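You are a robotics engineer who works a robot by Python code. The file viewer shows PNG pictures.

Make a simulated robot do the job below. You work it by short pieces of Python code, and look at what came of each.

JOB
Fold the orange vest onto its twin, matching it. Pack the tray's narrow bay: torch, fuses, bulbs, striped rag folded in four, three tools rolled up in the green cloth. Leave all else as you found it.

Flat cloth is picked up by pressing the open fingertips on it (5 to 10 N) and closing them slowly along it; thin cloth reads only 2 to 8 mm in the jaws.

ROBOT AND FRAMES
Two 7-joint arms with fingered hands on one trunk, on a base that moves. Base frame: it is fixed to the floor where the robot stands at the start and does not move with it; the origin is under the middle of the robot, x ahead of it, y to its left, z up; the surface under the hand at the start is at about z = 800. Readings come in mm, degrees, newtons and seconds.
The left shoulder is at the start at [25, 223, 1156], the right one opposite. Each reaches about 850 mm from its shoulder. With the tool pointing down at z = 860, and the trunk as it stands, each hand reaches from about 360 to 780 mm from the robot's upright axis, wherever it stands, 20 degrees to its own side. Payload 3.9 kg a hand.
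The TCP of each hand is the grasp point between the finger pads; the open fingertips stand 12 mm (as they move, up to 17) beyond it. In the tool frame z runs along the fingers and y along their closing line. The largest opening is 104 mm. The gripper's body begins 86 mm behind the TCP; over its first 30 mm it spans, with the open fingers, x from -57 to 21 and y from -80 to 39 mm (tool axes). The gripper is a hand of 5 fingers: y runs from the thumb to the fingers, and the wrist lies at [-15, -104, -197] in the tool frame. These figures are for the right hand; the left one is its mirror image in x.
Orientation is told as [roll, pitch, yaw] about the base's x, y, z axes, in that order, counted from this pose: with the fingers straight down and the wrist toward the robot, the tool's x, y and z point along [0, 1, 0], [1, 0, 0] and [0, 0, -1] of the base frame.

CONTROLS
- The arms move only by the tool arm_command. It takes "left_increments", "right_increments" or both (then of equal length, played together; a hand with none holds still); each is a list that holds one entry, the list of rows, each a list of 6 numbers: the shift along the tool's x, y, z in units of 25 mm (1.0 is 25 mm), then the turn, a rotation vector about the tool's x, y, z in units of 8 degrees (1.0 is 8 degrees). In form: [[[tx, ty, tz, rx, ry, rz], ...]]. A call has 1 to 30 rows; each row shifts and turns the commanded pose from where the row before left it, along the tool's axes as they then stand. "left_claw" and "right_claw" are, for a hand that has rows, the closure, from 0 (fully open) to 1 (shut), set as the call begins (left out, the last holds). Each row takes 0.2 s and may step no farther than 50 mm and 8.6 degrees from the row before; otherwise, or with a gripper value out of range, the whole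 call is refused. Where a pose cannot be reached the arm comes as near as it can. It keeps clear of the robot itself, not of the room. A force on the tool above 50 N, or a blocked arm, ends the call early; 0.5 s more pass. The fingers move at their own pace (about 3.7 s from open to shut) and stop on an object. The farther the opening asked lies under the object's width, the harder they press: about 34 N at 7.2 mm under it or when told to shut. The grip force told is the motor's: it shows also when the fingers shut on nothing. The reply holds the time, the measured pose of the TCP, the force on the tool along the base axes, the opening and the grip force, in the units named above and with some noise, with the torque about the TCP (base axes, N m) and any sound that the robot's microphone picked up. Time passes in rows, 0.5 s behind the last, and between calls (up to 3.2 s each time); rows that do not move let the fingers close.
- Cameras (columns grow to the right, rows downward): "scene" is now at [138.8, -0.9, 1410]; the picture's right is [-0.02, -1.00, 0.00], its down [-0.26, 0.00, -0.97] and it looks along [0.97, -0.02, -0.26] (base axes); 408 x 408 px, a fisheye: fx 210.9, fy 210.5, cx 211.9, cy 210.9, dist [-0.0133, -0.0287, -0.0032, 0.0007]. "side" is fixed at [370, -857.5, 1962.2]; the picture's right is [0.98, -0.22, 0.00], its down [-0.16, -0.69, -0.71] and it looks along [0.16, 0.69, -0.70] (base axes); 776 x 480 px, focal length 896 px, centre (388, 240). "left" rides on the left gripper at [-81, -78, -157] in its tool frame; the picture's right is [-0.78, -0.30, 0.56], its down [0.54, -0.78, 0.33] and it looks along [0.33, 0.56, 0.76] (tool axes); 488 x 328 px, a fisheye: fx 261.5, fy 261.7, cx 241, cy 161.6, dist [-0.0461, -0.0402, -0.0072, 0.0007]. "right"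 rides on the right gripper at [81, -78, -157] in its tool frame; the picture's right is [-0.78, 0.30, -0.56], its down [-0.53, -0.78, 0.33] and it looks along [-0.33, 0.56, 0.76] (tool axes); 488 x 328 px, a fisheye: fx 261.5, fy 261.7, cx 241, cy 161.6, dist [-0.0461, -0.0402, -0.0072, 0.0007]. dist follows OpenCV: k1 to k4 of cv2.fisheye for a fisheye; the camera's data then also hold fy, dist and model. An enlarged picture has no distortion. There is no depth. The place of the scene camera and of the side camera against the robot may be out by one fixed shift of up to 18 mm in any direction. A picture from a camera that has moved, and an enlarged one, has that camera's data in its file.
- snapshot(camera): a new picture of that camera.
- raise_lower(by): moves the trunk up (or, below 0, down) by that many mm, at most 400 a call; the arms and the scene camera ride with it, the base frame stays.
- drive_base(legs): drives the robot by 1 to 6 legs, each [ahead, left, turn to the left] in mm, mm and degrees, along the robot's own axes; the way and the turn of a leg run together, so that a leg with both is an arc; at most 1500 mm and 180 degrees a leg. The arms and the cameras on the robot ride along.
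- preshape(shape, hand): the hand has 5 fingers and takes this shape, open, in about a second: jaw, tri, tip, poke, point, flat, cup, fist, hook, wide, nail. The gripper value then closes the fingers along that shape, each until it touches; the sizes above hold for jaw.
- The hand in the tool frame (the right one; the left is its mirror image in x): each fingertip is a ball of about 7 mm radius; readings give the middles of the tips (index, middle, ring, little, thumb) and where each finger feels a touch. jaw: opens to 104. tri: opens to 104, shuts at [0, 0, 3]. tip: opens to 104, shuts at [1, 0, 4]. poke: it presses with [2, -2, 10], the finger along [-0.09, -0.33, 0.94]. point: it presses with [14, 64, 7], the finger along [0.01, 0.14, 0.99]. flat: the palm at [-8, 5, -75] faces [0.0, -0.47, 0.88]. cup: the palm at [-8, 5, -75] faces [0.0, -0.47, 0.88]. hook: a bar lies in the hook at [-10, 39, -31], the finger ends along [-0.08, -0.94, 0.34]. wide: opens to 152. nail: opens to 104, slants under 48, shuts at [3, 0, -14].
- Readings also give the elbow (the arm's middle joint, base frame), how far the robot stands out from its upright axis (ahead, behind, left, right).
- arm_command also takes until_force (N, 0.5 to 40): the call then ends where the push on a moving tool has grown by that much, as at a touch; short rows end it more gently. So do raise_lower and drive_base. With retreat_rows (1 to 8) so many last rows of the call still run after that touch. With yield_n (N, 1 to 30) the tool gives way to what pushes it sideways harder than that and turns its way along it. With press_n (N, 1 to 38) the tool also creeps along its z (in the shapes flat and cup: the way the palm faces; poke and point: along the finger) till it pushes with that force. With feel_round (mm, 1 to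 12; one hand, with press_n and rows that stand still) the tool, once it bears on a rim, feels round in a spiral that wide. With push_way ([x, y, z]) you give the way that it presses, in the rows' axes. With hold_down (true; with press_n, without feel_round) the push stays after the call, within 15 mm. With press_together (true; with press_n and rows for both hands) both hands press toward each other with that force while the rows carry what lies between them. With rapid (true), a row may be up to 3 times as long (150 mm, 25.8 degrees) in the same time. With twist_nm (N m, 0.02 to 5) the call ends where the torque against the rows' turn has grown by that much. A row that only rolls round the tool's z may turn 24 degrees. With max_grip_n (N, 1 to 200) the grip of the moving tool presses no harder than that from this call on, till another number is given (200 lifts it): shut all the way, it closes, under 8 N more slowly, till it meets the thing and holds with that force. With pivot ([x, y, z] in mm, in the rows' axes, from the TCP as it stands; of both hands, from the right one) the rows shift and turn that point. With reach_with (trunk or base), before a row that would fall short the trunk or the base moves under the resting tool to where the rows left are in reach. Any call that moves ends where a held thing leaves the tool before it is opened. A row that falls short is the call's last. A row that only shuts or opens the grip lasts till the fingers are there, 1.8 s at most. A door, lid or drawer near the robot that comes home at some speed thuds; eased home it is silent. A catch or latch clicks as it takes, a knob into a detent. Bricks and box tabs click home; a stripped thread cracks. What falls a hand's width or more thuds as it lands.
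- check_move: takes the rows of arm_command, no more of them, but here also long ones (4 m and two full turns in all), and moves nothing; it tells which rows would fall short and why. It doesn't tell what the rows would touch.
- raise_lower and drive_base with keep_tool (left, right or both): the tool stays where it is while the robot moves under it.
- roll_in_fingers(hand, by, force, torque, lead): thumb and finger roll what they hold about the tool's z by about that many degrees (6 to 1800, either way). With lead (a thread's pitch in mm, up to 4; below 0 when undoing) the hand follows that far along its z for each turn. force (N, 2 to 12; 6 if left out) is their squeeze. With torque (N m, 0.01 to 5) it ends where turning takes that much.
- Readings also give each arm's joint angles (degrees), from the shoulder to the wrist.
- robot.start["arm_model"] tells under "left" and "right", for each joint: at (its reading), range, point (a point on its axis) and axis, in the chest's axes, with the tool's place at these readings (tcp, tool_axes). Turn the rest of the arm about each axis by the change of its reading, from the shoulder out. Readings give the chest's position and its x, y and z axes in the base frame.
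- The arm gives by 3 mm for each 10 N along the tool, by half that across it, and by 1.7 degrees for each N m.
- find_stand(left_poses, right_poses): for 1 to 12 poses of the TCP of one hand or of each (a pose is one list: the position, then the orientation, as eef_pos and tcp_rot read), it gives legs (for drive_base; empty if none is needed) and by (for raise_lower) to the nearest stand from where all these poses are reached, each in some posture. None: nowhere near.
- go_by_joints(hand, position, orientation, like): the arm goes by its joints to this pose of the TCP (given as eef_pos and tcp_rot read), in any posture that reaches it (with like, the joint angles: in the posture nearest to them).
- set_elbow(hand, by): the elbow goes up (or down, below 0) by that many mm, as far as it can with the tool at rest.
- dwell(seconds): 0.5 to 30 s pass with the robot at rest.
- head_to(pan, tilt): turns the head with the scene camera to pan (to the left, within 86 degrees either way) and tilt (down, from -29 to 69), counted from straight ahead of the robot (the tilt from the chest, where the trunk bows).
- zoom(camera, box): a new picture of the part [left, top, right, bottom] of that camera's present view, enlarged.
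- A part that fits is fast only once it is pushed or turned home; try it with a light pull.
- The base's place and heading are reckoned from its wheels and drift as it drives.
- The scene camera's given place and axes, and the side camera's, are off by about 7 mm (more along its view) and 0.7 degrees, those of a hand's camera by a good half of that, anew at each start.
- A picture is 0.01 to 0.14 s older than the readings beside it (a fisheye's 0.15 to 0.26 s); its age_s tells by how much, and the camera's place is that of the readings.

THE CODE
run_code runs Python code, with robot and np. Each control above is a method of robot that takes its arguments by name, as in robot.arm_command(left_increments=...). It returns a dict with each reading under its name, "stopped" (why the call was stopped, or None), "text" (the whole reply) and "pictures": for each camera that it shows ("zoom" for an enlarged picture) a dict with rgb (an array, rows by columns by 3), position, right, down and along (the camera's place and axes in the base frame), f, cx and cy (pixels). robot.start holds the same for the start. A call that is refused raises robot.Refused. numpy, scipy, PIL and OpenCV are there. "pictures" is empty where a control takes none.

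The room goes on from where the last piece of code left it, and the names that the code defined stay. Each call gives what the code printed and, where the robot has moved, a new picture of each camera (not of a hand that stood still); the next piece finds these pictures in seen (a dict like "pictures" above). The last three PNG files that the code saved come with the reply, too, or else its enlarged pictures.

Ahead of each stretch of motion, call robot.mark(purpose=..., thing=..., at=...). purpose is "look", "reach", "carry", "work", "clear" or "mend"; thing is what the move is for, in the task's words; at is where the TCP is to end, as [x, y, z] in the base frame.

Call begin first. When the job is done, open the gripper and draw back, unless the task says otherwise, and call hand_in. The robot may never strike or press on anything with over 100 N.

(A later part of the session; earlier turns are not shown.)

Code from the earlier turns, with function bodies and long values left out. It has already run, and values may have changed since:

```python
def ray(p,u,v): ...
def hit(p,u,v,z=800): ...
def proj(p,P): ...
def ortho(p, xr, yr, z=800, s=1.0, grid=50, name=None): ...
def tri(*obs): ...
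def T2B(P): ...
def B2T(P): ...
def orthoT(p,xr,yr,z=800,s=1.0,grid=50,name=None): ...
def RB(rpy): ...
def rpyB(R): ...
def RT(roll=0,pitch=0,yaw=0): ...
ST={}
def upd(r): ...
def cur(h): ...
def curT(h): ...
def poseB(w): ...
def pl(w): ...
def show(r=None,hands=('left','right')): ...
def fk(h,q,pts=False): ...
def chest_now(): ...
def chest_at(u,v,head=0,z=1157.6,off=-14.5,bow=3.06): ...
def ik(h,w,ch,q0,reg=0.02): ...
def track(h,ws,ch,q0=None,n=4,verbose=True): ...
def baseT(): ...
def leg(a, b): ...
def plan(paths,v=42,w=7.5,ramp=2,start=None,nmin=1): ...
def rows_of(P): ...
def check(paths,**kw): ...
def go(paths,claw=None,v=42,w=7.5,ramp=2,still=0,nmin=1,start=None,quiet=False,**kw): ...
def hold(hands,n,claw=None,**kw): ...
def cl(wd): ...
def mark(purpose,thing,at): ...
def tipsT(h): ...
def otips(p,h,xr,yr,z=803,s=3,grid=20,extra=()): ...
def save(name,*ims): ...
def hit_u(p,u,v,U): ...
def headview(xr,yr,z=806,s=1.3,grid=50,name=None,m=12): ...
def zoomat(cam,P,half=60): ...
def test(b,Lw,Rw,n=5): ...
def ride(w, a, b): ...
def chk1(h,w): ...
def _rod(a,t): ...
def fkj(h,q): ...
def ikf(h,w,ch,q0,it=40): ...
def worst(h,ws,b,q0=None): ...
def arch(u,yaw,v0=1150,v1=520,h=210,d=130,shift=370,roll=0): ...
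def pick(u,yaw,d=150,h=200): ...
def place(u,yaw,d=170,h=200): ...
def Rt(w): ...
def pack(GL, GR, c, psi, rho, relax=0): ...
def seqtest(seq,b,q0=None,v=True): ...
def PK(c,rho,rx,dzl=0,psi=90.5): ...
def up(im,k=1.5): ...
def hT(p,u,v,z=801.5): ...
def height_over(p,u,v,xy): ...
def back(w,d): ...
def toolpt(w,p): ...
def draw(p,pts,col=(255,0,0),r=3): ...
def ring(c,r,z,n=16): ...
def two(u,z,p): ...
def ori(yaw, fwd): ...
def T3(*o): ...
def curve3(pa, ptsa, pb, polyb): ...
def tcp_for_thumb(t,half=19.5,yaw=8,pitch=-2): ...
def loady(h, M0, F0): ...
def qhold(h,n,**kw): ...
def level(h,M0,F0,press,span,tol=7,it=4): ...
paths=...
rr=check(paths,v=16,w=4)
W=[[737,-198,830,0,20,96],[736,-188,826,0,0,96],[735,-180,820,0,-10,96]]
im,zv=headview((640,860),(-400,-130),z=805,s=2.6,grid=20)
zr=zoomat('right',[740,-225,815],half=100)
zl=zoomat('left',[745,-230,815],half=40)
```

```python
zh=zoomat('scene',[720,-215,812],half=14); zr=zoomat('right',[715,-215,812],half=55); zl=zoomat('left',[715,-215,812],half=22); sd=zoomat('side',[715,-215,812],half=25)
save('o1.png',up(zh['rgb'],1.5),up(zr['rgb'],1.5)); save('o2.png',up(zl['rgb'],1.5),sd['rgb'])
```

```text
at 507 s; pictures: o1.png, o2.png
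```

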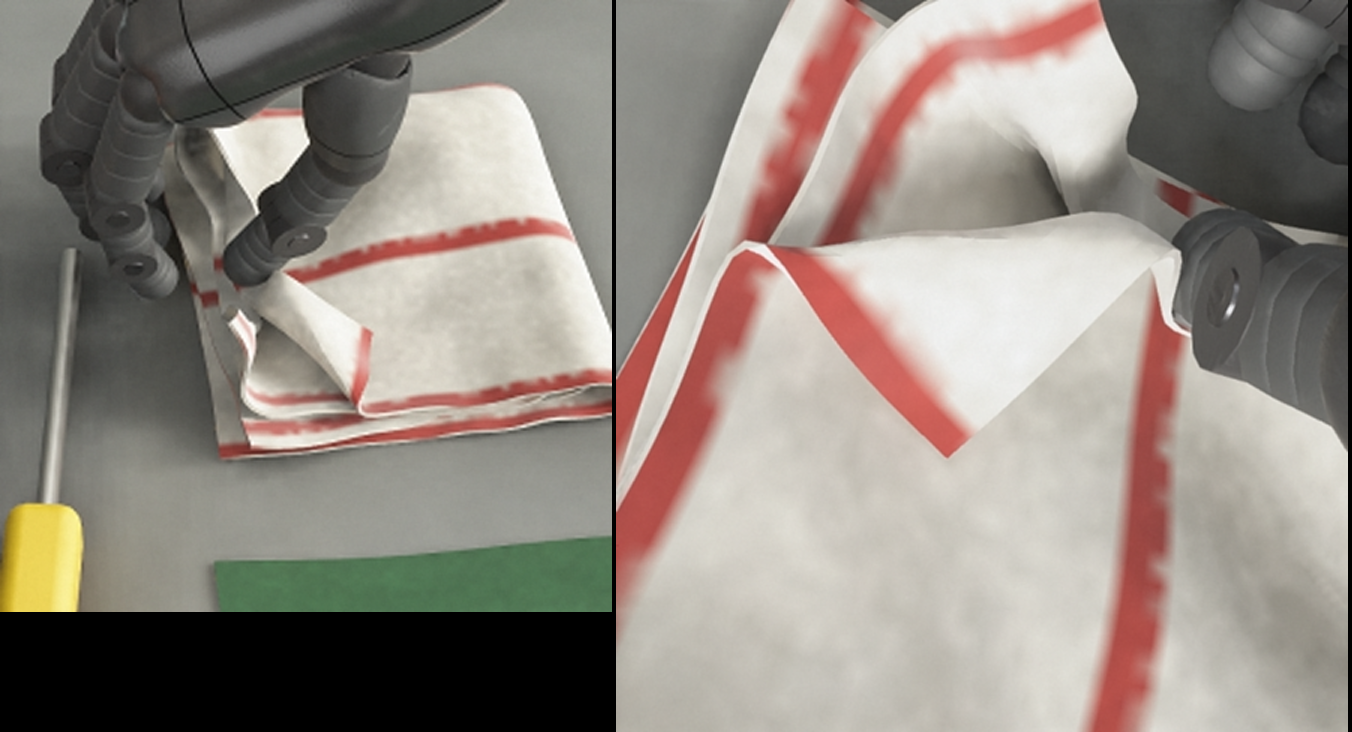

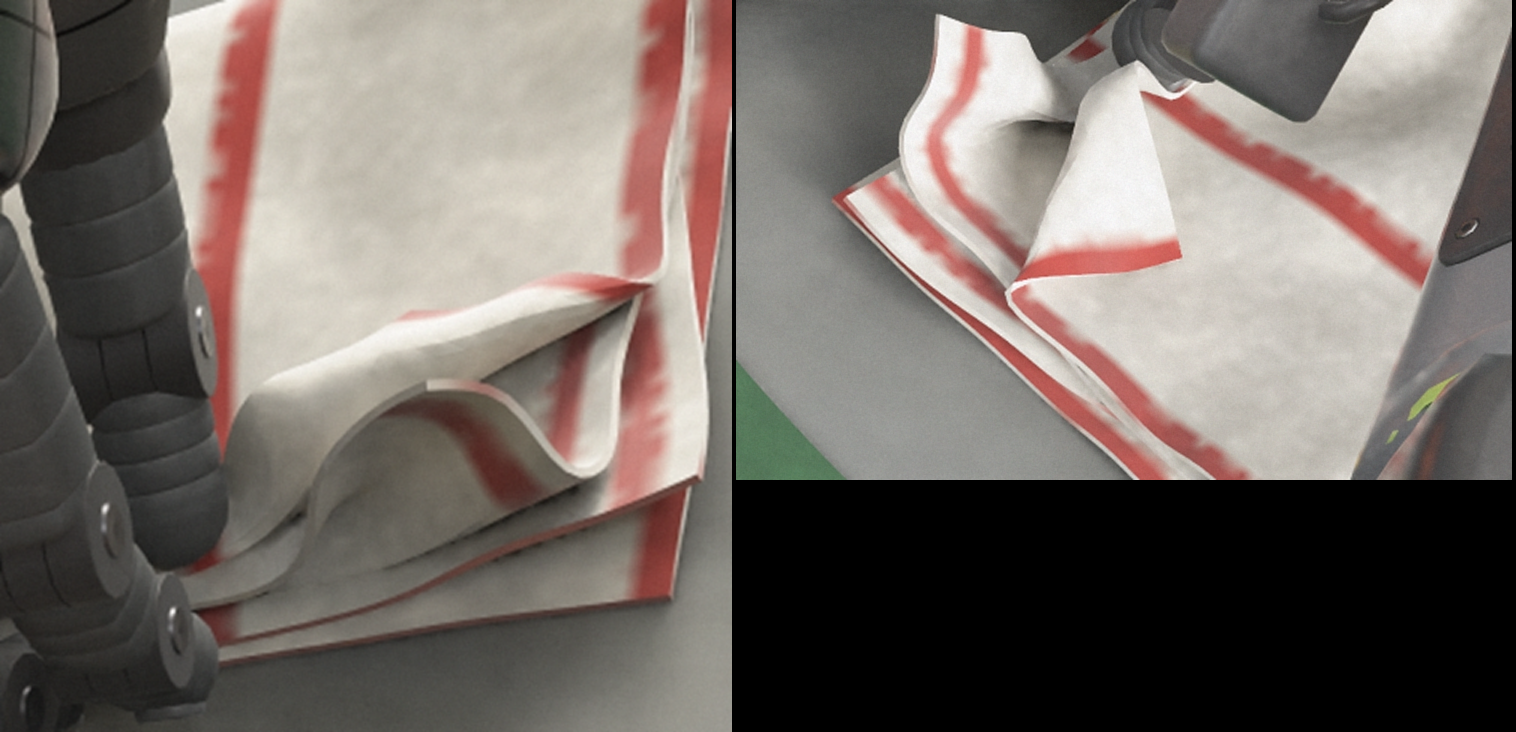

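```python
k=1.5
print('C tip',T3((zh,373/k,332/k),(zr,(947-616)/k,457/k),(zl,405/k,312/k)))
print('hinge near',T3((zh,359/k,408/k),(zr,(748-616)/k,245/k),(zl,657/k,280/k)))
print('hinge far',T3((zh,280/k,273/k),(zr,(1168-616)/k,250/k),(zl,265/k,385/k)))
print('A tip',T3((zh,232/k,318/k),(zl,428/k,383/k)))
print('D',T3((zh,221/k,459/k),(zl,672/k,598/k)),'B',T3((zh,251/k,448/k),(zl,698/k,478/k)))
print(tipsT('right'))
```

```text
C tip (array([ 714.8, -231.8,  807.7]), array([1.7, 0.7, 2.3]))
hinge near (array([ 681.9, -226.2,  813.8]), array([2.5, 1.5, 3.9]))
hinge far (array([ 721.4, -205.3,  826.5]), array([2.2, 1.5, 3.1]))
A tip (array([ 690.2, -188.8,  844.2]), array([2.7, 2.7]))
D (array([ 672.3, -186.3,  802.9]), array([2.3, 2.3])) B (array([ 668.2, -194.5,  814.8]), array([2., 2.]))
[[ 727.5 -167.1  819.3]
 [ 744.6 -164.6  819.2]
 [ 761.1 -163.   822.4]
 [ 775.7 -161.7  836.3]
 [ 736.4 -194.5  815. ]]
at 507 s; pictures: none, as the robot has not moved
```

```python
def for_tip(h,i,P,o,tip=None):
    t=np.array(ST[h+'_fingertips'][i] if tip is None else tip,float); return list(np.array(P,float)-B2T(RT(*o)@t))+list(o)
o_=[0,-18,108]; tt=[0,-10.5,2.5]
W=[for_tip('right',4,P,o_,tt) for P in ([738,-200,850],[722,-238,846],[717,-238,822],[715,-235,815])]
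W[0][3:]=[0,-12,98]
W2=[for_tip('right',4,P,o_,tt) for P in ([702,-211,814.5],[688,-186,814.5])]
check({'right':W+W2},v=12)
mark('work','striped rag',W2[-1])
r=go({'right':W},claw={'right':cl(5)},v=12,ramp=1); print(tipsT('right')[[0,1,4]])
r=go({'right':W2[:1]},v=6,ramp=0); print(tipsT('right')[[0,1,4]])
zh=zoomat('scene',[720,-220,812],half=16); zr=zoomat('right',[705,-210,812],half=70); zl=zoomat('left',[715,-215,812],half=25)
save('o1.png',up(zh['rgb'],1.2),zr['rgb'],zl['rgb'])
```

```text
17 rows; every row is in reach
right fingertips at the last pose, as now bent (base frame): [[692.0, 57.0, 820.0], [706.0, 68.0, 820.0], [720.0, 77.0, 824.0], [733.0, 84.0, 836.0], [714.0, 38.0, 812.0]]
R [ 712.3 -225.9  820.     0.1  -17.9  108. ] F [0.6 0.2 0.4] w 3.9 g 0.1 q [69, 23, -76, 53, 126, -75, -92]
t 509.7 base [ 199.3 -171. ] -0.2 chest [ 184.4 -171.9 1159.4] trunk [-274.0, 117.0]
[[ 703.4 -218.6  818.7]
 [ 719.7 -212.5  818.8]
 [ 715.2 -233.6  813.6]]
R [ 699.3 -201.8  820.2    0.2  -17.8  108. ] F [0.7 0.4 0.2] w 3.9 g 0.1 q [69, 23, -78, 58, 126, -71, -88]
t 511.1 base [ 199.3 -171. ] -0.2 chest [ 184.3 -171.8 1159.3] trunk [-274.0, 117.0]
[[ 690.4 -194.6  818.9]
 [ 706.7 -188.4  819. ]
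 [ 702.2 -209.5  813.8]]
at 512 s; pictures: scene, right, side, o1.png
```

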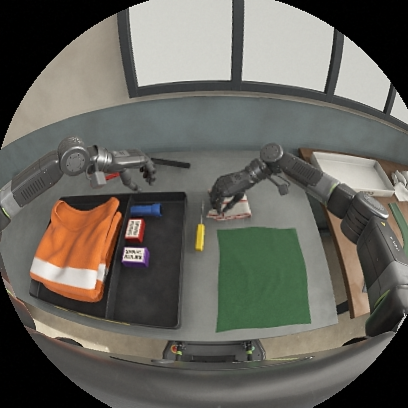

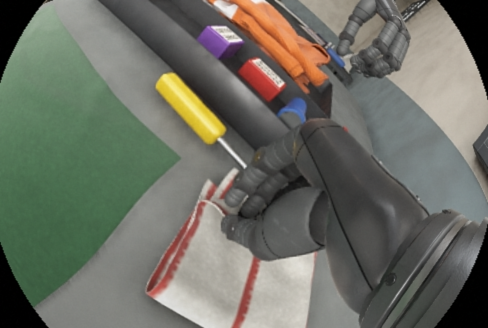

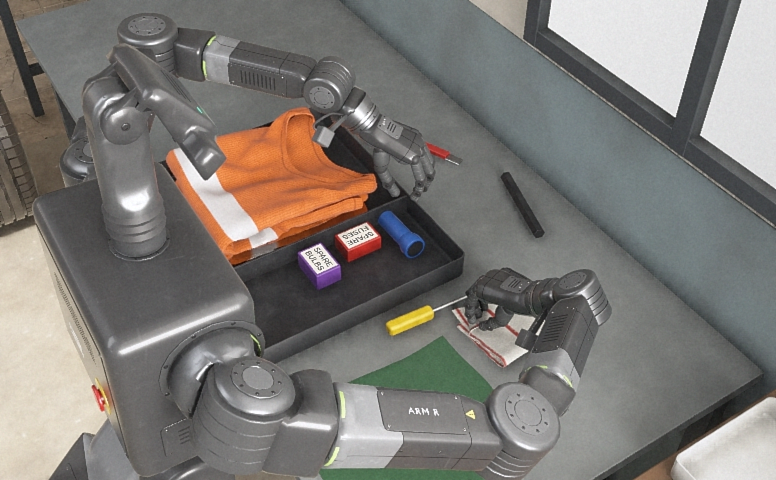

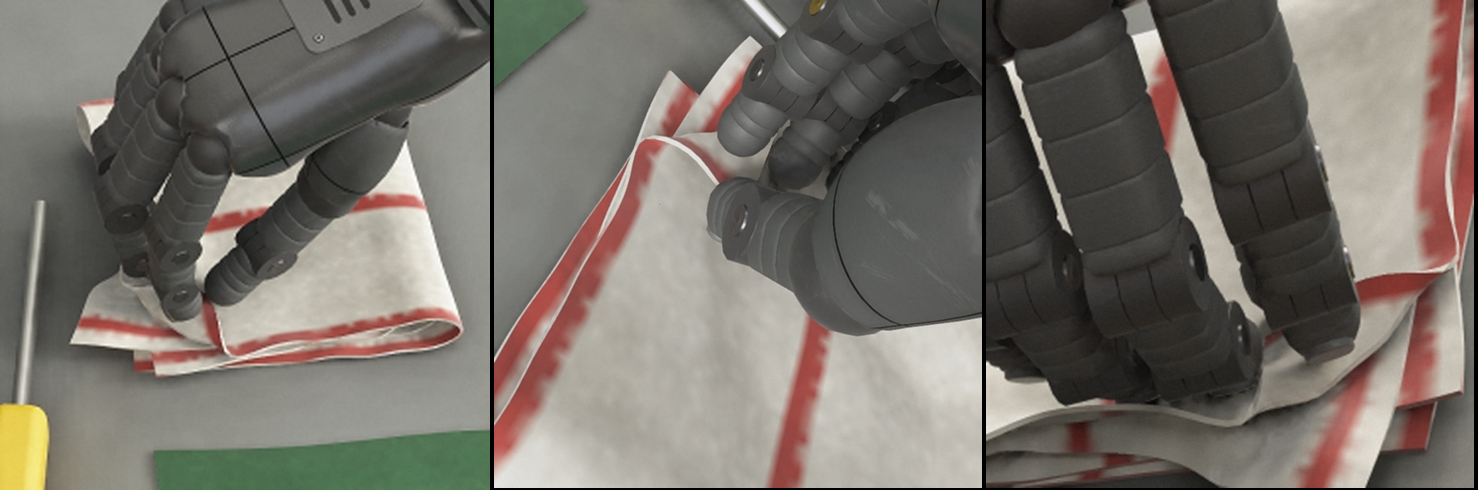

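```python
o2_=[0,-27,108]; tt=[0,-13,2.5]
W=[for_tip('right',4,[695,-195,814],[0,-24,108],tt),for_tip('right',4,[687,-179,813.5],o2_,tt)]
check({'right':W},v=6)
r=go({'right':W},claw={'right':cl(10)},v=5,w=3,ramp=0); print(tipsT('right')[[0,1,4]])
zh=zoomat('scene',[720,-220,812],half=18); zr=zoomat('right',[700,-200,812],half=70); zl=zoomat('left',[715,-205,812],half=28)
save('o1.png',up(zh['rgb'],1.2),zr['rgb'],zl['rgb'])
```

```text
9 rows; every row is in reach
right fingertips at the last pose, as now bent (base frame): [[691.0, 60.0, 823.0], [705.0, 71.0, 823.0], [719.0, 80.0, 827.0], [734.0, 86.0, 839.0], [707.0, 50.0, 815.0]]
R [ 683.7 -169.2  822.1   -0.5  -27.2  108.3] F [1.  0.4 0.7] w 9.0 g 0.1 q [64, 21, -73, 58, 130, -70, -92]
t 514.0 base [ 199.3 -171. ] -0.2 chest [ 184.3 -171.8 1159.3] trunk [-274.0, 117.0]
[[ 674.3 -159.1  824.3]
 [ 690.2 -154.4  824. ]
 [ 687.5 -178.6  813.7]]
at 514 s; pictures: scene, right, side, o1.png
```

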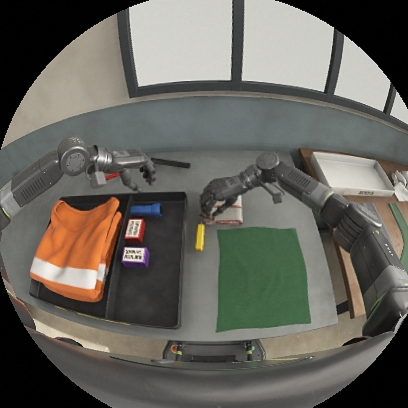

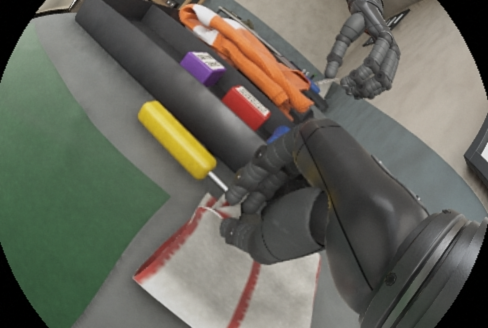

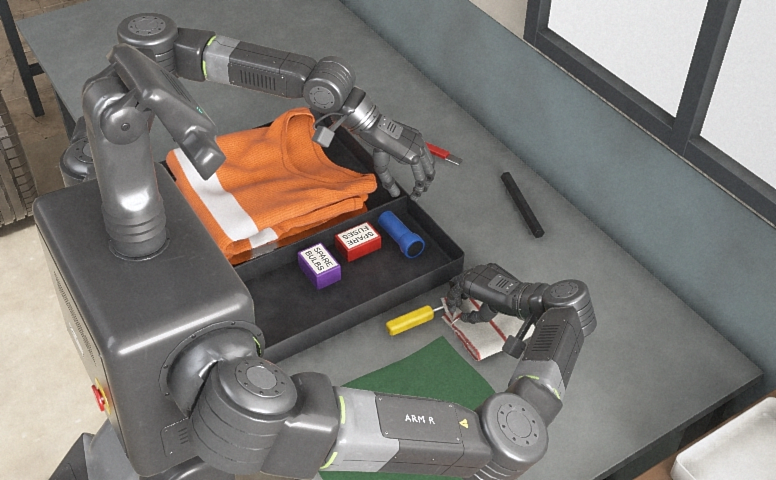

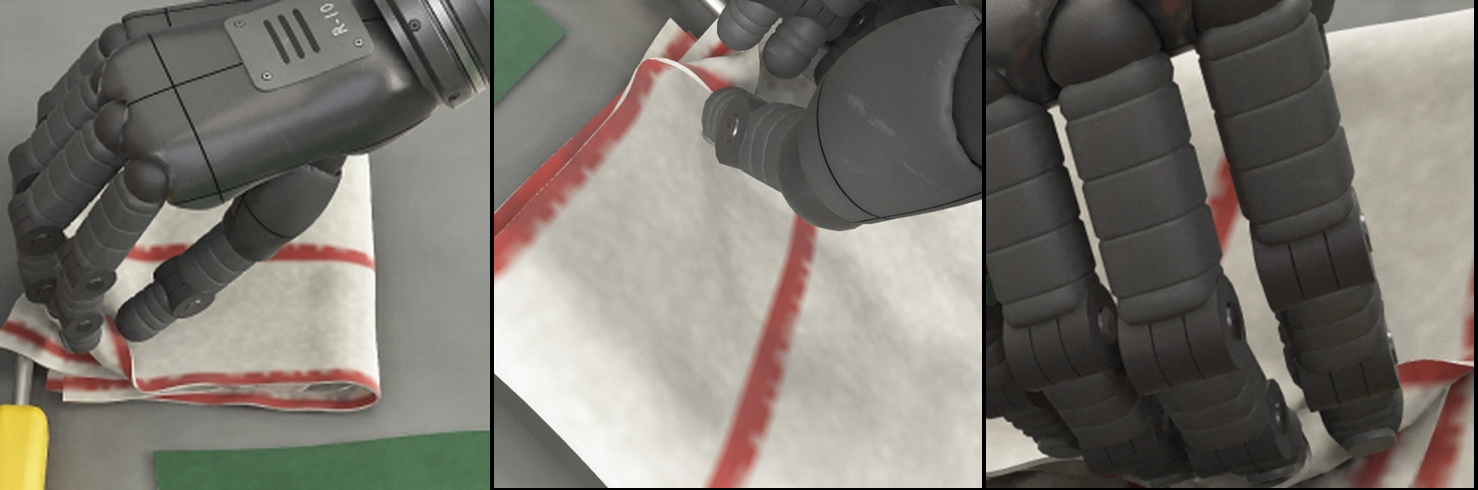

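```python
mark('mend','striped rag',[700,-235,822])
c=curT('right')
r=go({'right':[[c[0]+16,c[1]-62,c[2]-0.5,0,-27,108]]},v=10,ramp=1,quiet=True)
c=curT('right')
paths={'right':[[c[0]+2,c[1]-6,c[2]+35,0,-24,104],[690,-340,900,0,-12,75],[680,-410,925,0,-8,55]],
       'left':[[688,-10,950,0,-8,-50],[705,-130,925,0,-5,-58],[718,-235,872,0,-2,-63]]}
check(paths,v=32)
r=go(paths,claw={'left':cl(24)},v=32)
im,zv=headview((640,860),(-400,-130),z=805,s=2.6,grid=20)
zh=zoomat('scene',[720,-245,812],half=16); zr=zoomat('right',[715,-245,812],half=35); zl=zoomat('left',[715,-240,812],half=55)
save('o1.png',im,up(zh['rgb'],1.5)); save('o2.png',up(zl['rgb'],1.5),up(zr['rgb'],1.5))
```

```text
12 rows; every row is in reach
left fingertips at the last pose, as now bent (base frame): [[763.0, -11.0, 869.0], [775.0, 1.0, 869.0], [788.0, 12.0, 873.0], [799.0, 21.0, 885.0], [743.0, 17.0, 869.0]]
right fingertips at the last pose, as now bent (base frame): [[772.0, -159.0, 923.0], [788.0, -164.0, 923.0], [804.0, -168.0, 927.0], [819.0, -172.0, 939.0], [770.0, -185.0, 921.0]]
R [ 679.5 -409.1  924.9   -0.5   -7.8   54.9] F [0.  0.  0.1] w 9.0 g 0.0 q [80, 68, -83, 105, 101, -44, -25]
L [ 717.6 -235.6  873.     0.1   -1.9  -63.1] F [ 0.6 -0.3 -0.2] w 24.4 g 0.1 q [86, 18, -97, 83, 82, -42, 4]
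t 519.7 base [ 199.3 -171. ] -0.2 chest [ 184.2 -174.5 1159.5] trunk [-274.0, 117.0]
at 520 s; pictures: scene, right, left, side, o1.png, o2.png
```

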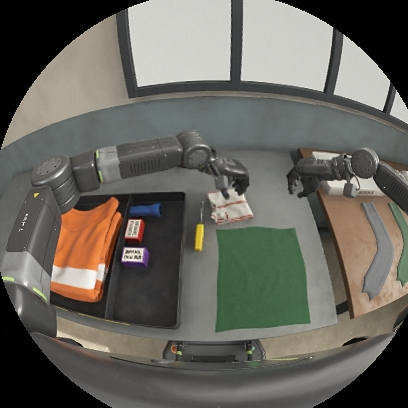

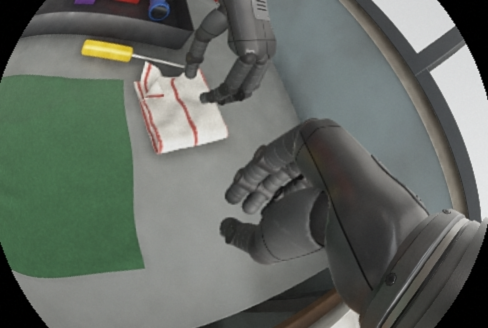

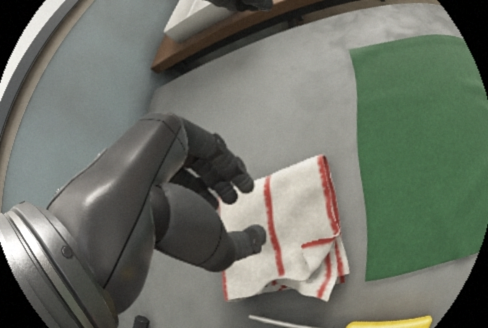

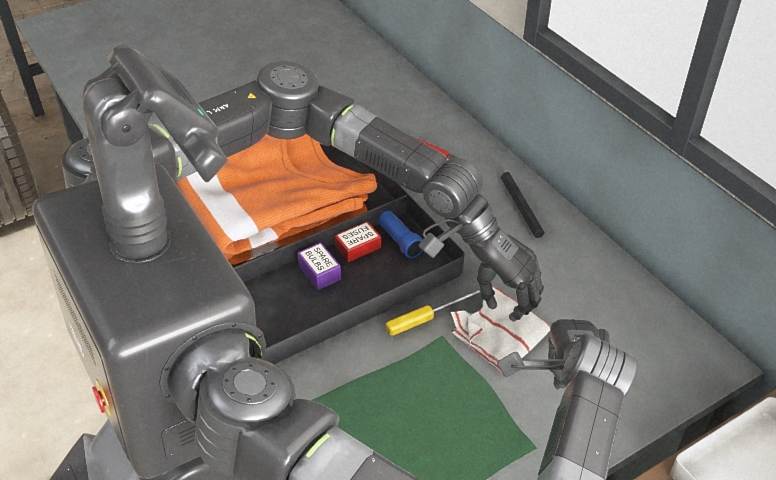

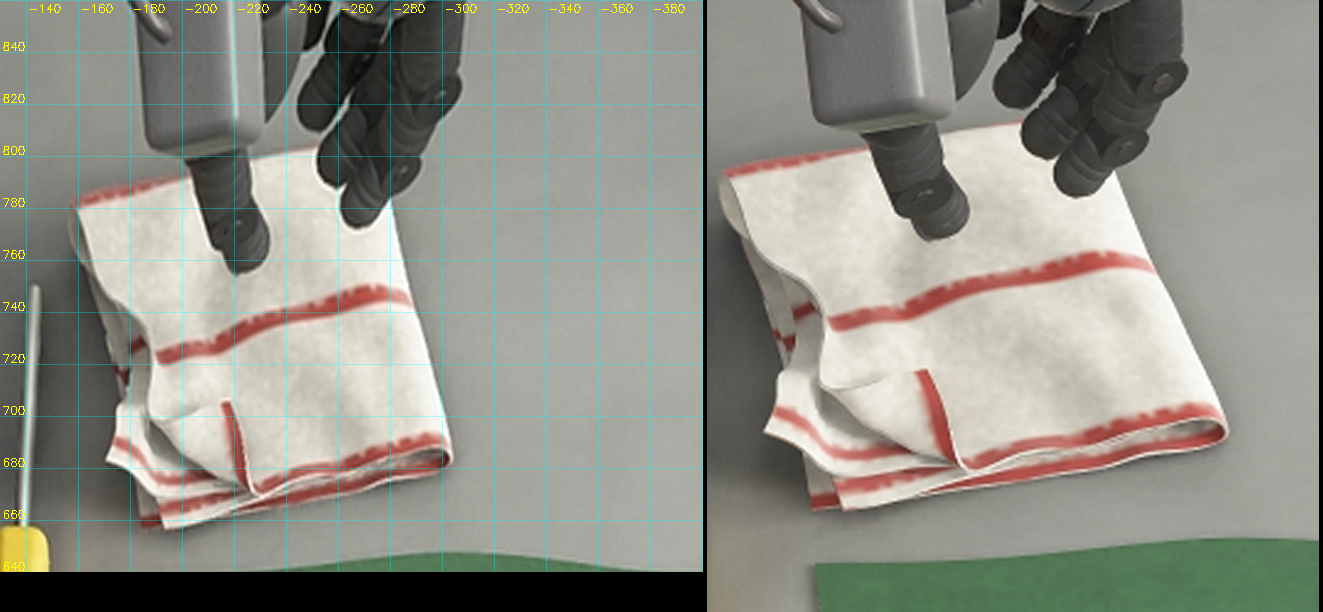

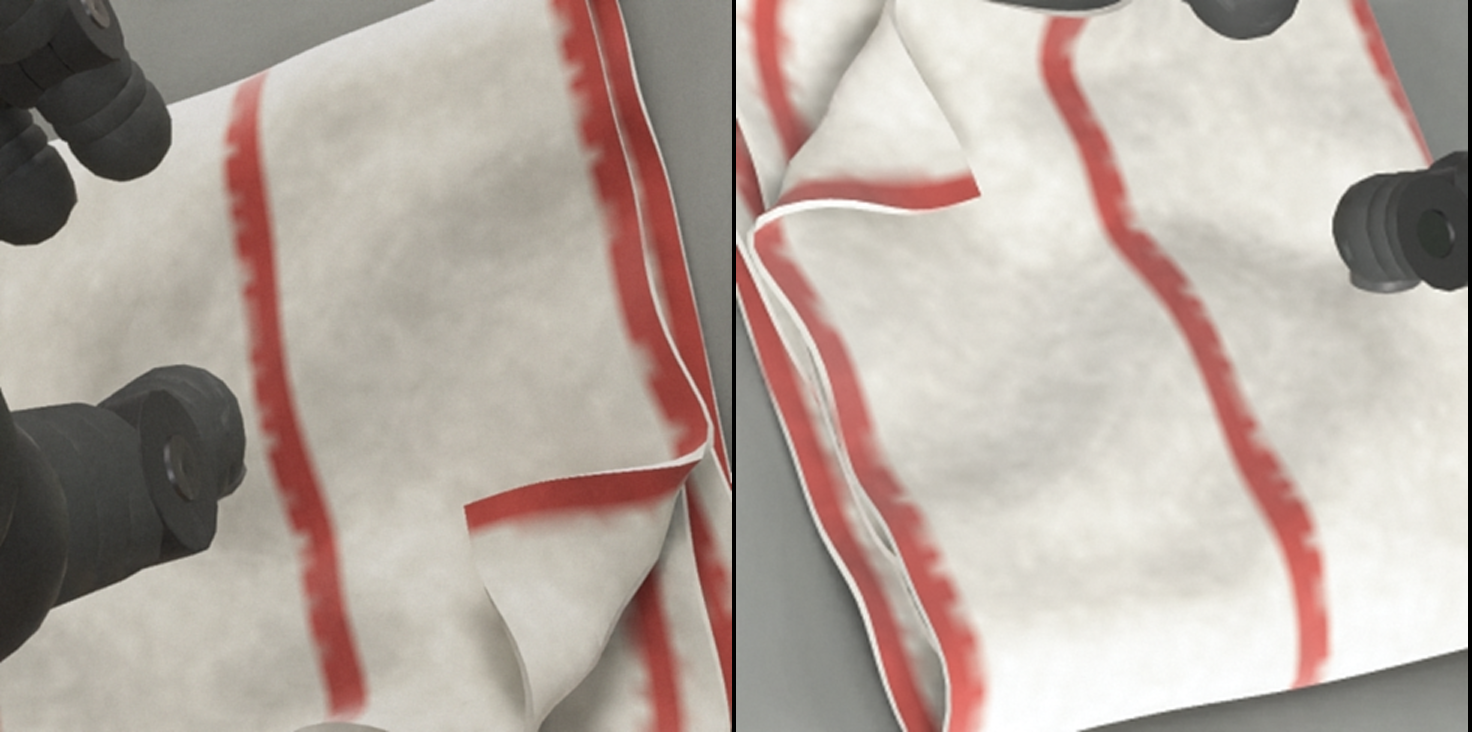

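```python
k=1.5; print('C tip',T3((zh,(928-707)/k,370/k),(zl,465/k,506/k),(zr,(980-736)/k,195/k)))
tt=[0,-19.5,2.5]; o_=[0,2,-36]
W=[for_tip('left',4,P,o_,tt) for P in ([700,-214,845],[697,-212.5,824])]
mark('work','striped rag',W[-1])
r=go({'left':W},v=14,w=6,ramp=1,still=2)
M0=np.array(ST['left_moment']); F0=np.array(ST['left_wrist_force'])
r=go({'left':[for_tip('left',4,[697,-212.5,814],o_,tt)]},v=5,ramp=0,quiet=True)
r=hold(['left'],6,press_n=2.4); print(tipsT('left')[[0,1,4]],loady('left',M0,F0))
zh=zoomat('scene',[710,-225,812],half=16); zr=zoomat('right',[700,-220,812],half=30); zl=zoomat('left',[700,-215,812],half=55)
save('o1.png',up(zh['rgb'],1.2),zl['rgb'],zr['rgb'])
```

```text
C tip (array([ 694.9, -216.4,  816.2]), array([2.2, 2.7, 0.8]))
L [ 713.9 -223.6  825.3    0.     1.9  -36.1] F [ 0.7 -0.4  0.2] w 24.4 g 0.0 q [84, 16, -101, 87, 55, -50, 50]
t 521.7 base [ 199.3 -171. ] -0.2 chest [ 184.1 -174.6 1159.6] trunk [-274.0, 117.0]
L [ 712.8 -224.6  814.4    0.     1.7  -36.1] F [ 0.7 -0.2  3.4] w 23.0 g 0.0 q [82, 16, -102, 86, 53, -49, 50]
t 524.0 base [ 199.3 -171. ] -0.2 chest [ 183.7 -174.6 1159.6] trunk [-274.0, 117.0]
[[ 724.4 -241.   810.3]
 [ 733.6 -226.7  810.3]
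 [ 697.1 -212.   811.6]] (np.float64(32.60008500244461), np.float64(3.193969757884391))
at 524 s; pictures: scene, left, side, o1.png
```

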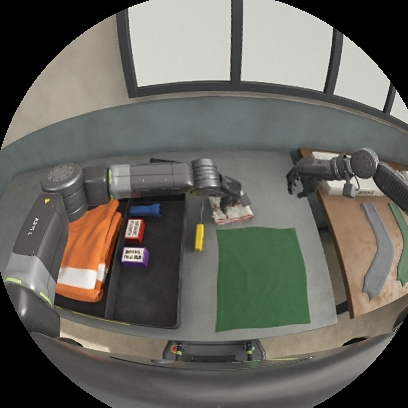

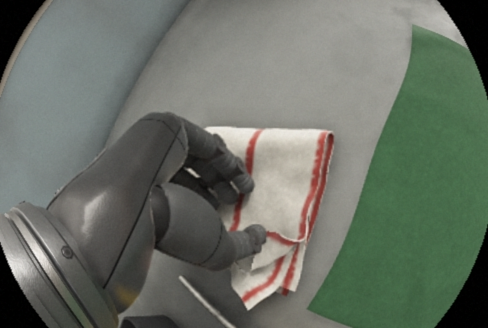

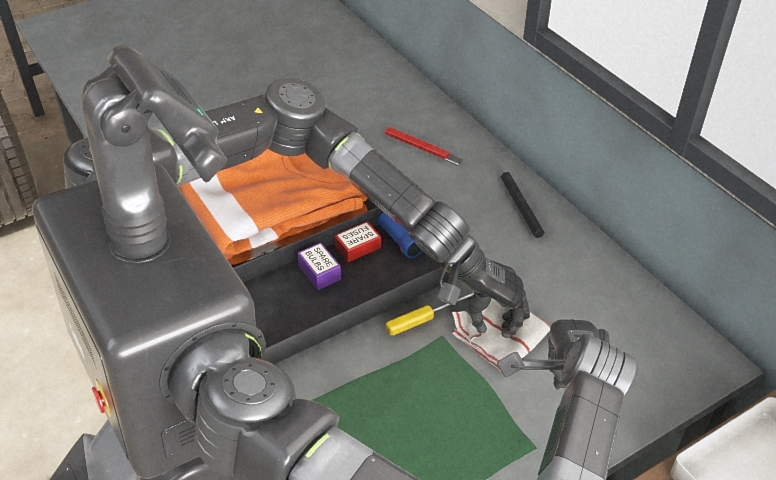

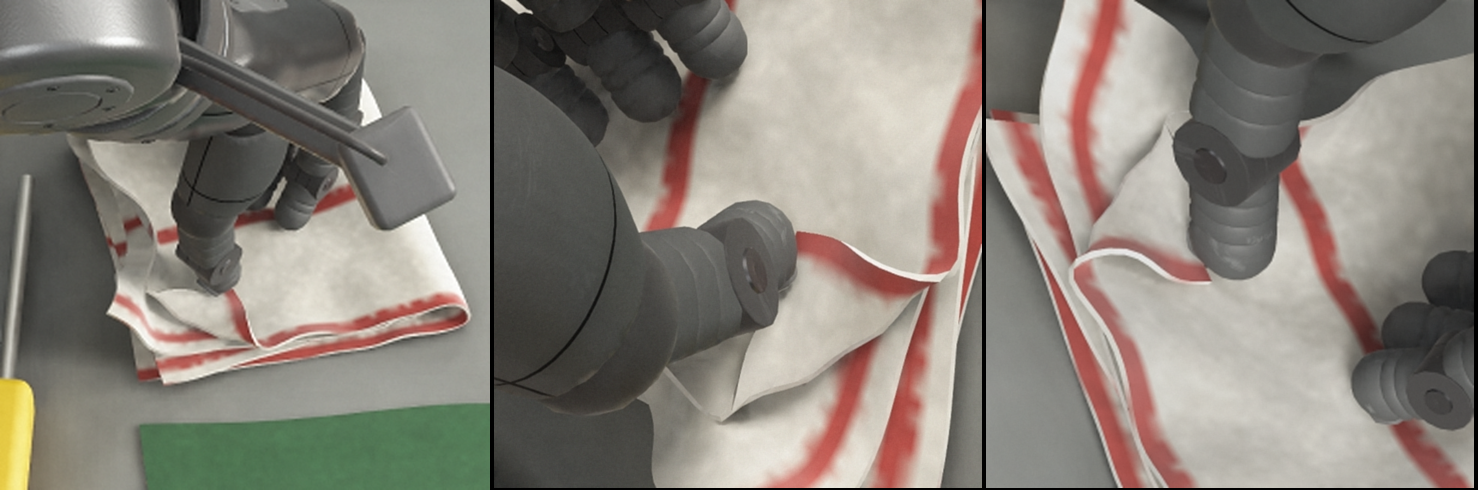

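```python
c=curT('left'); d=np.array([np.cos(np.radians(-36)),np.sin(np.radians(-36))])
r=go({'left':[[c[0]-2.5*d[0],c[1]-2.5*d[1],c[2],0,-0.5,-36]]},claw={'left':cl(28.5)},v=2.5,ramp=0,still=2,press_n=2.2)
ok=level('left',M0,F0,2.2,43,tol=10,it=4); print(ok)
zr=zoomat('right',[700,-220,812],half=30); zl=zoomat('left',[700,-215,812],half=55)
save('o1.png',zl['rgb'],zr['rgb']); print(tipsT('left')[[0,1,4]])
```

```text
L [ 710.8 -222.5  814.2    0.2   -0.4  -35.8] F [ 1.  -1.2  2.2] w 29.9 g 0.1 q [82, 17, -101, 89, 49, -49, 53]
t 525.0 base [ 199.3 -171. ] -0.2 chest [ 183.9 -174.7 1159.6] trunk [-274.0, 117.0]
  pitch -0.4 z 814.2 load at -3 mm, 2.0 N tips [809.3 810.8 810.9]
True
[[ 724.5 -240.6  809.3]
 [ 734.2 -226.2  810.8]
 [ 693.3 -209.8  810.9]]
at 525 s; pictures: scene, left, side, o1.png
```

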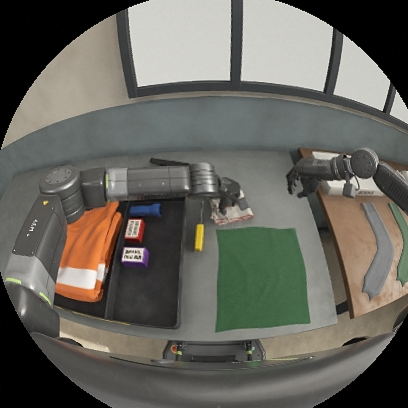

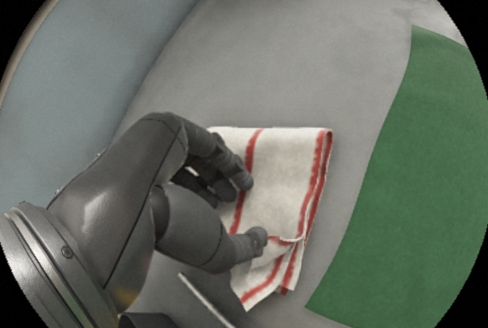

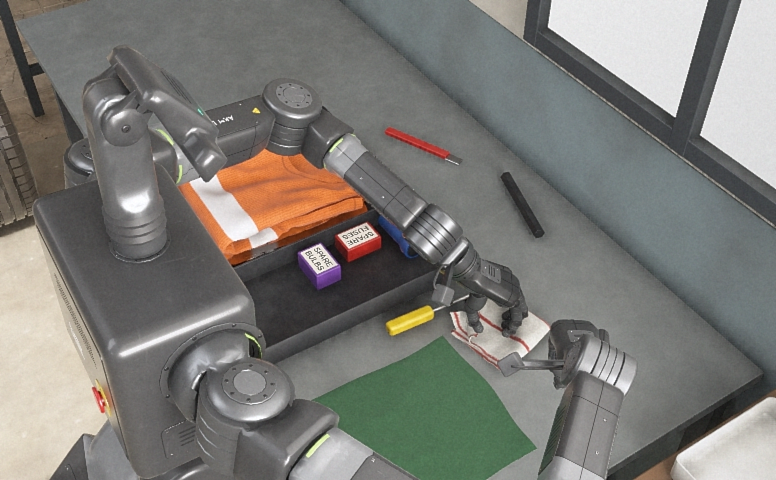

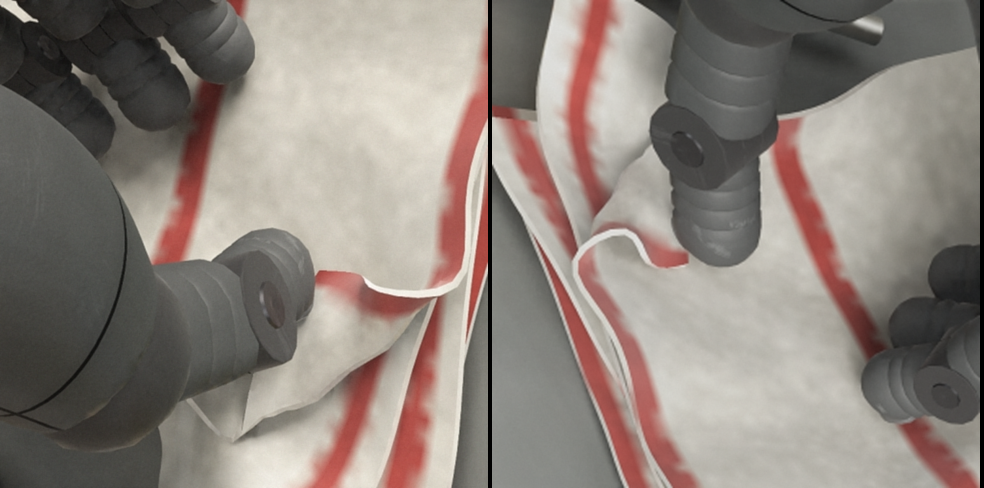

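```python
c=curT('left')
r=go({'left':[[c[0]-24*d[0],c[1]-24*d[1],c[2],0,-0.8,-36]]},claw={'left':cl(78)},v=2.75,ramp=0,press_n=1.9); print(tipsT('left')[[0,1,4]],loady('left',M0,F0))
zh=zoomat('scene',[700,-215,812],half=18); zr=zoomat('right',[685,-205,812],half=30); zl=zoomat('left',[680,-205,812],half=70)
save('o1.png',up(zh['rgb'],1.2),zl['rgb'],zr['rgb'])
```

```text
L [ 691.1 -209.1  813.6   -0.1   -0.6  -35.9] F [ 0.9 -0.7  2.4] w 35.0 g 0.4 q [81, 21, -101, 95, 46, -50, 56]
t 527.5 base [ 199.3 -171. ] -0.2 chest [ 183.8 -174.5 1159.6] trunk [-274.0, 117.0]
[[ 707.6 -228.2  810.9]
 [ 715.5 -213.4  809.2]
 [ 670.1 -194.   810.3]] (np.float64(39.989301864361686), np.float64(2.196075434549144))
at 528 s; pictures: scene, left, side, o1.png
```

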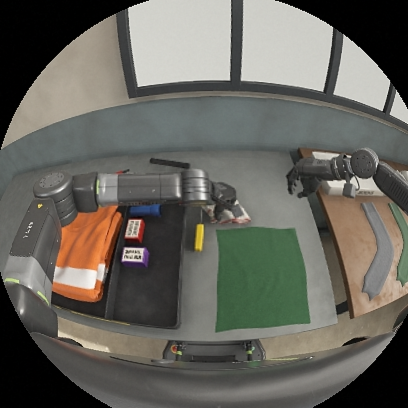

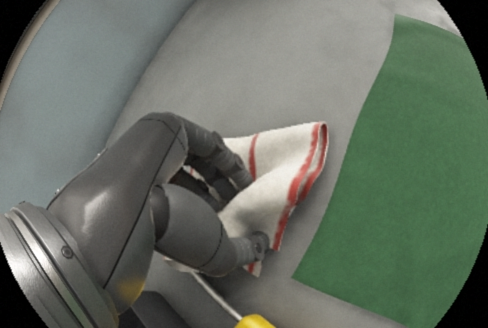

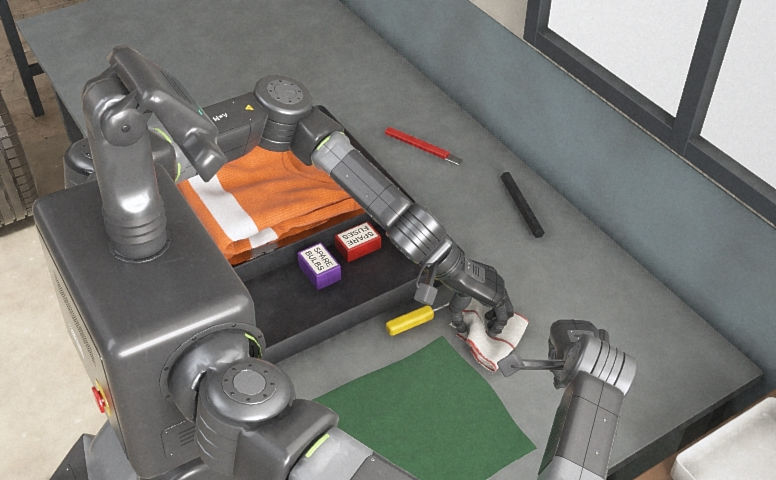

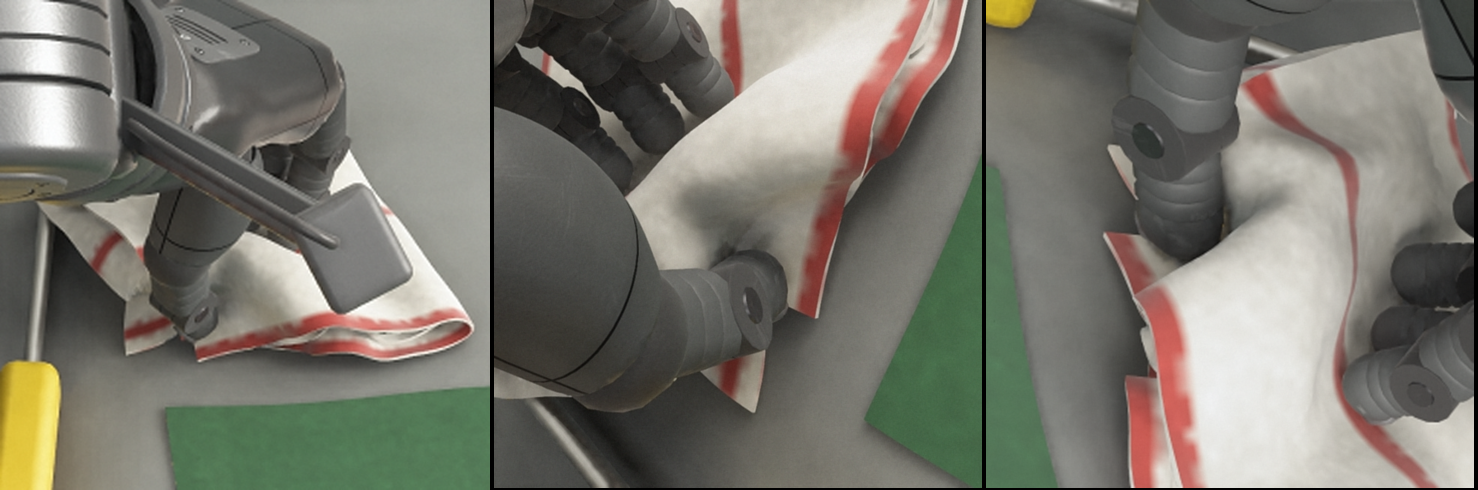

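```python
r=hold(['left'],9,claw={'left':cl(70)},press_n=1.2); print(tipsT('left')[[0,1,4]],loady('left',M0,F0))
zh=zoomat('scene',[700,-215,812],half=18); zr=zoomat('right',[700,-215,812],half=40); zl=zoomat('left',[690,-210,812],half=80)
save('o1.png',up(zh['rgb'],1.2),zl['rgb'],zr['rgb'])
```

```text
L [ 691.3 -208.5  813.5   -0.2   -0.6  -35.9] F [ 0.8 -0.8  1.8] w 41.4 g 1.2 q [81, 21, -101, 95, 46, -50, 56]
t 530.4 base [ 199.3 -171. ] -0.2 chest [ 183.8 -174.5 1159.6] trunk [-274.0, 117.0]
[[ 709.1 -228.2  810. ]
 [ 722.  -217.2  810. ]
 [ 669.9 -193.   810.9]] (np.float64(45.798572513170384), np.float64(1.5961740680692542))
at 530 s; pictures: scene, left, side, o1.png
```

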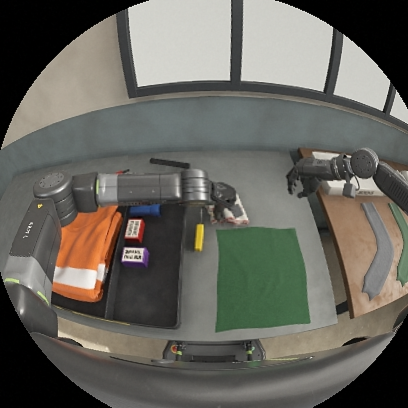

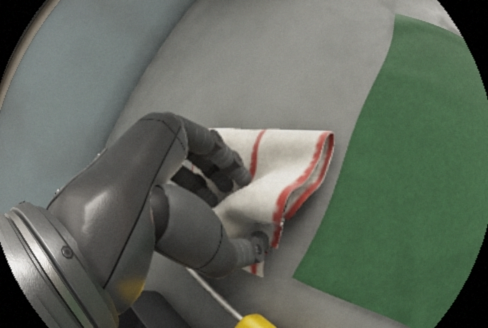

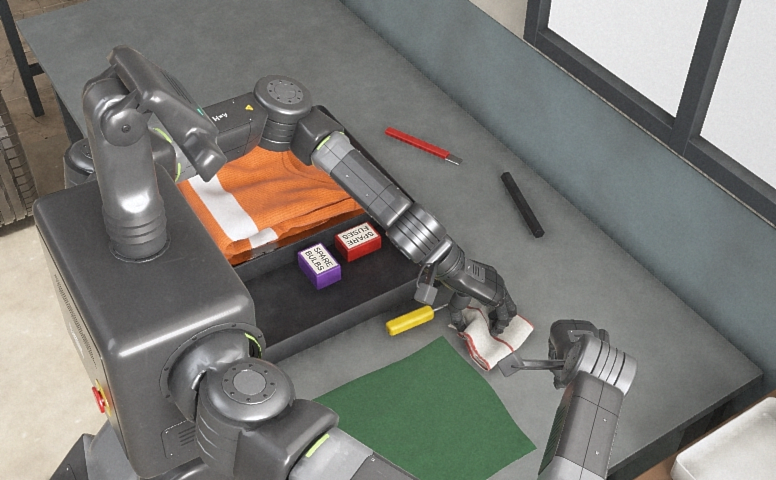

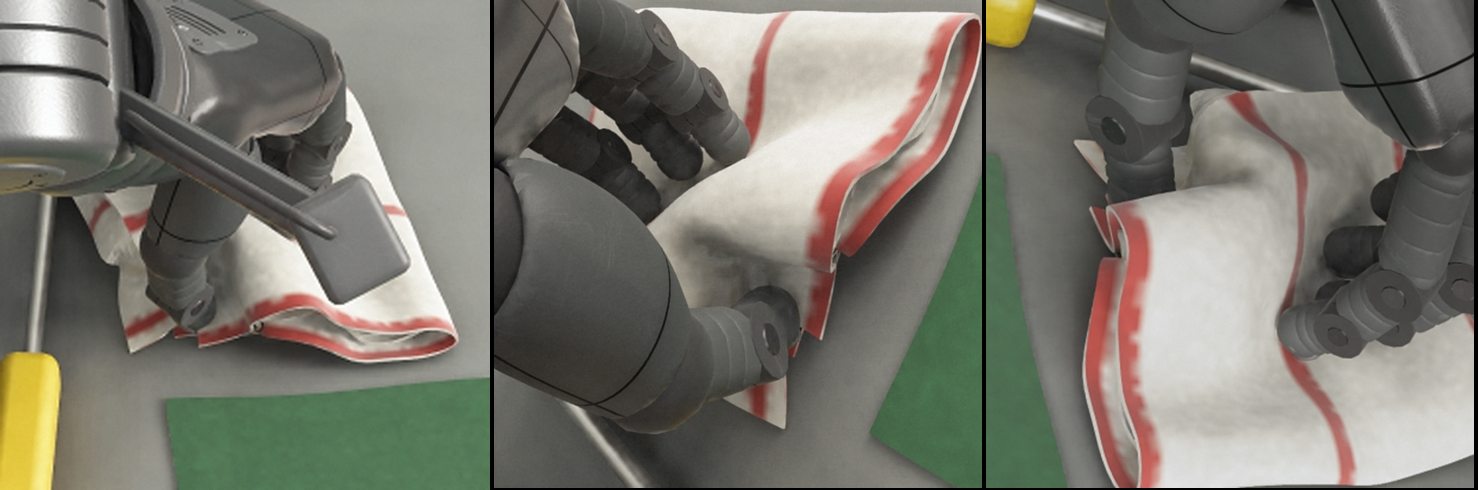

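```python
r=upd(robot.arm_command(left_increments=[[[0,0,-0.03,0,0,0],[0,0,-0.03,0,0,0]]+[[0.]*6]*5],left_claw=cl(70))); show(r,hands=['left']); print(tipsT('left')[[0,1,4]],loady('left',M0,F0))
zh=zoomat('scene',[700,-215,812],half=18); zr=zoomat('right',[700,-215,812],half=40); zl=zoomat('left',[690,-210,812],half=80)
save('o1.png',up(zh['rgb'],1.2),zl['rgb'],zr['rgb'])
```

```text
L [ 691.1 -208.4  814.5   -0.2   -0.5  -35.9] F [ 0.3 -0.4  0.2] w 40.9 g 0.6 q [81, 21, -101, 95, 46, -50, 56]
t 531.9 base [ 199.3 -171. ] -0.2 chest [ 183.9 -174.5 1159.6] trunk [-274.0, 117.0]
[[ 709.  -228.1  810.9]
 [ 721.8 -217.   810.9]
 [ 669.8 -192.8  812. ]] (np.float64(83.23318325319585), np.float64(0.002319276227164512))
at 532 s; pictures: scene, side, o1.png
```

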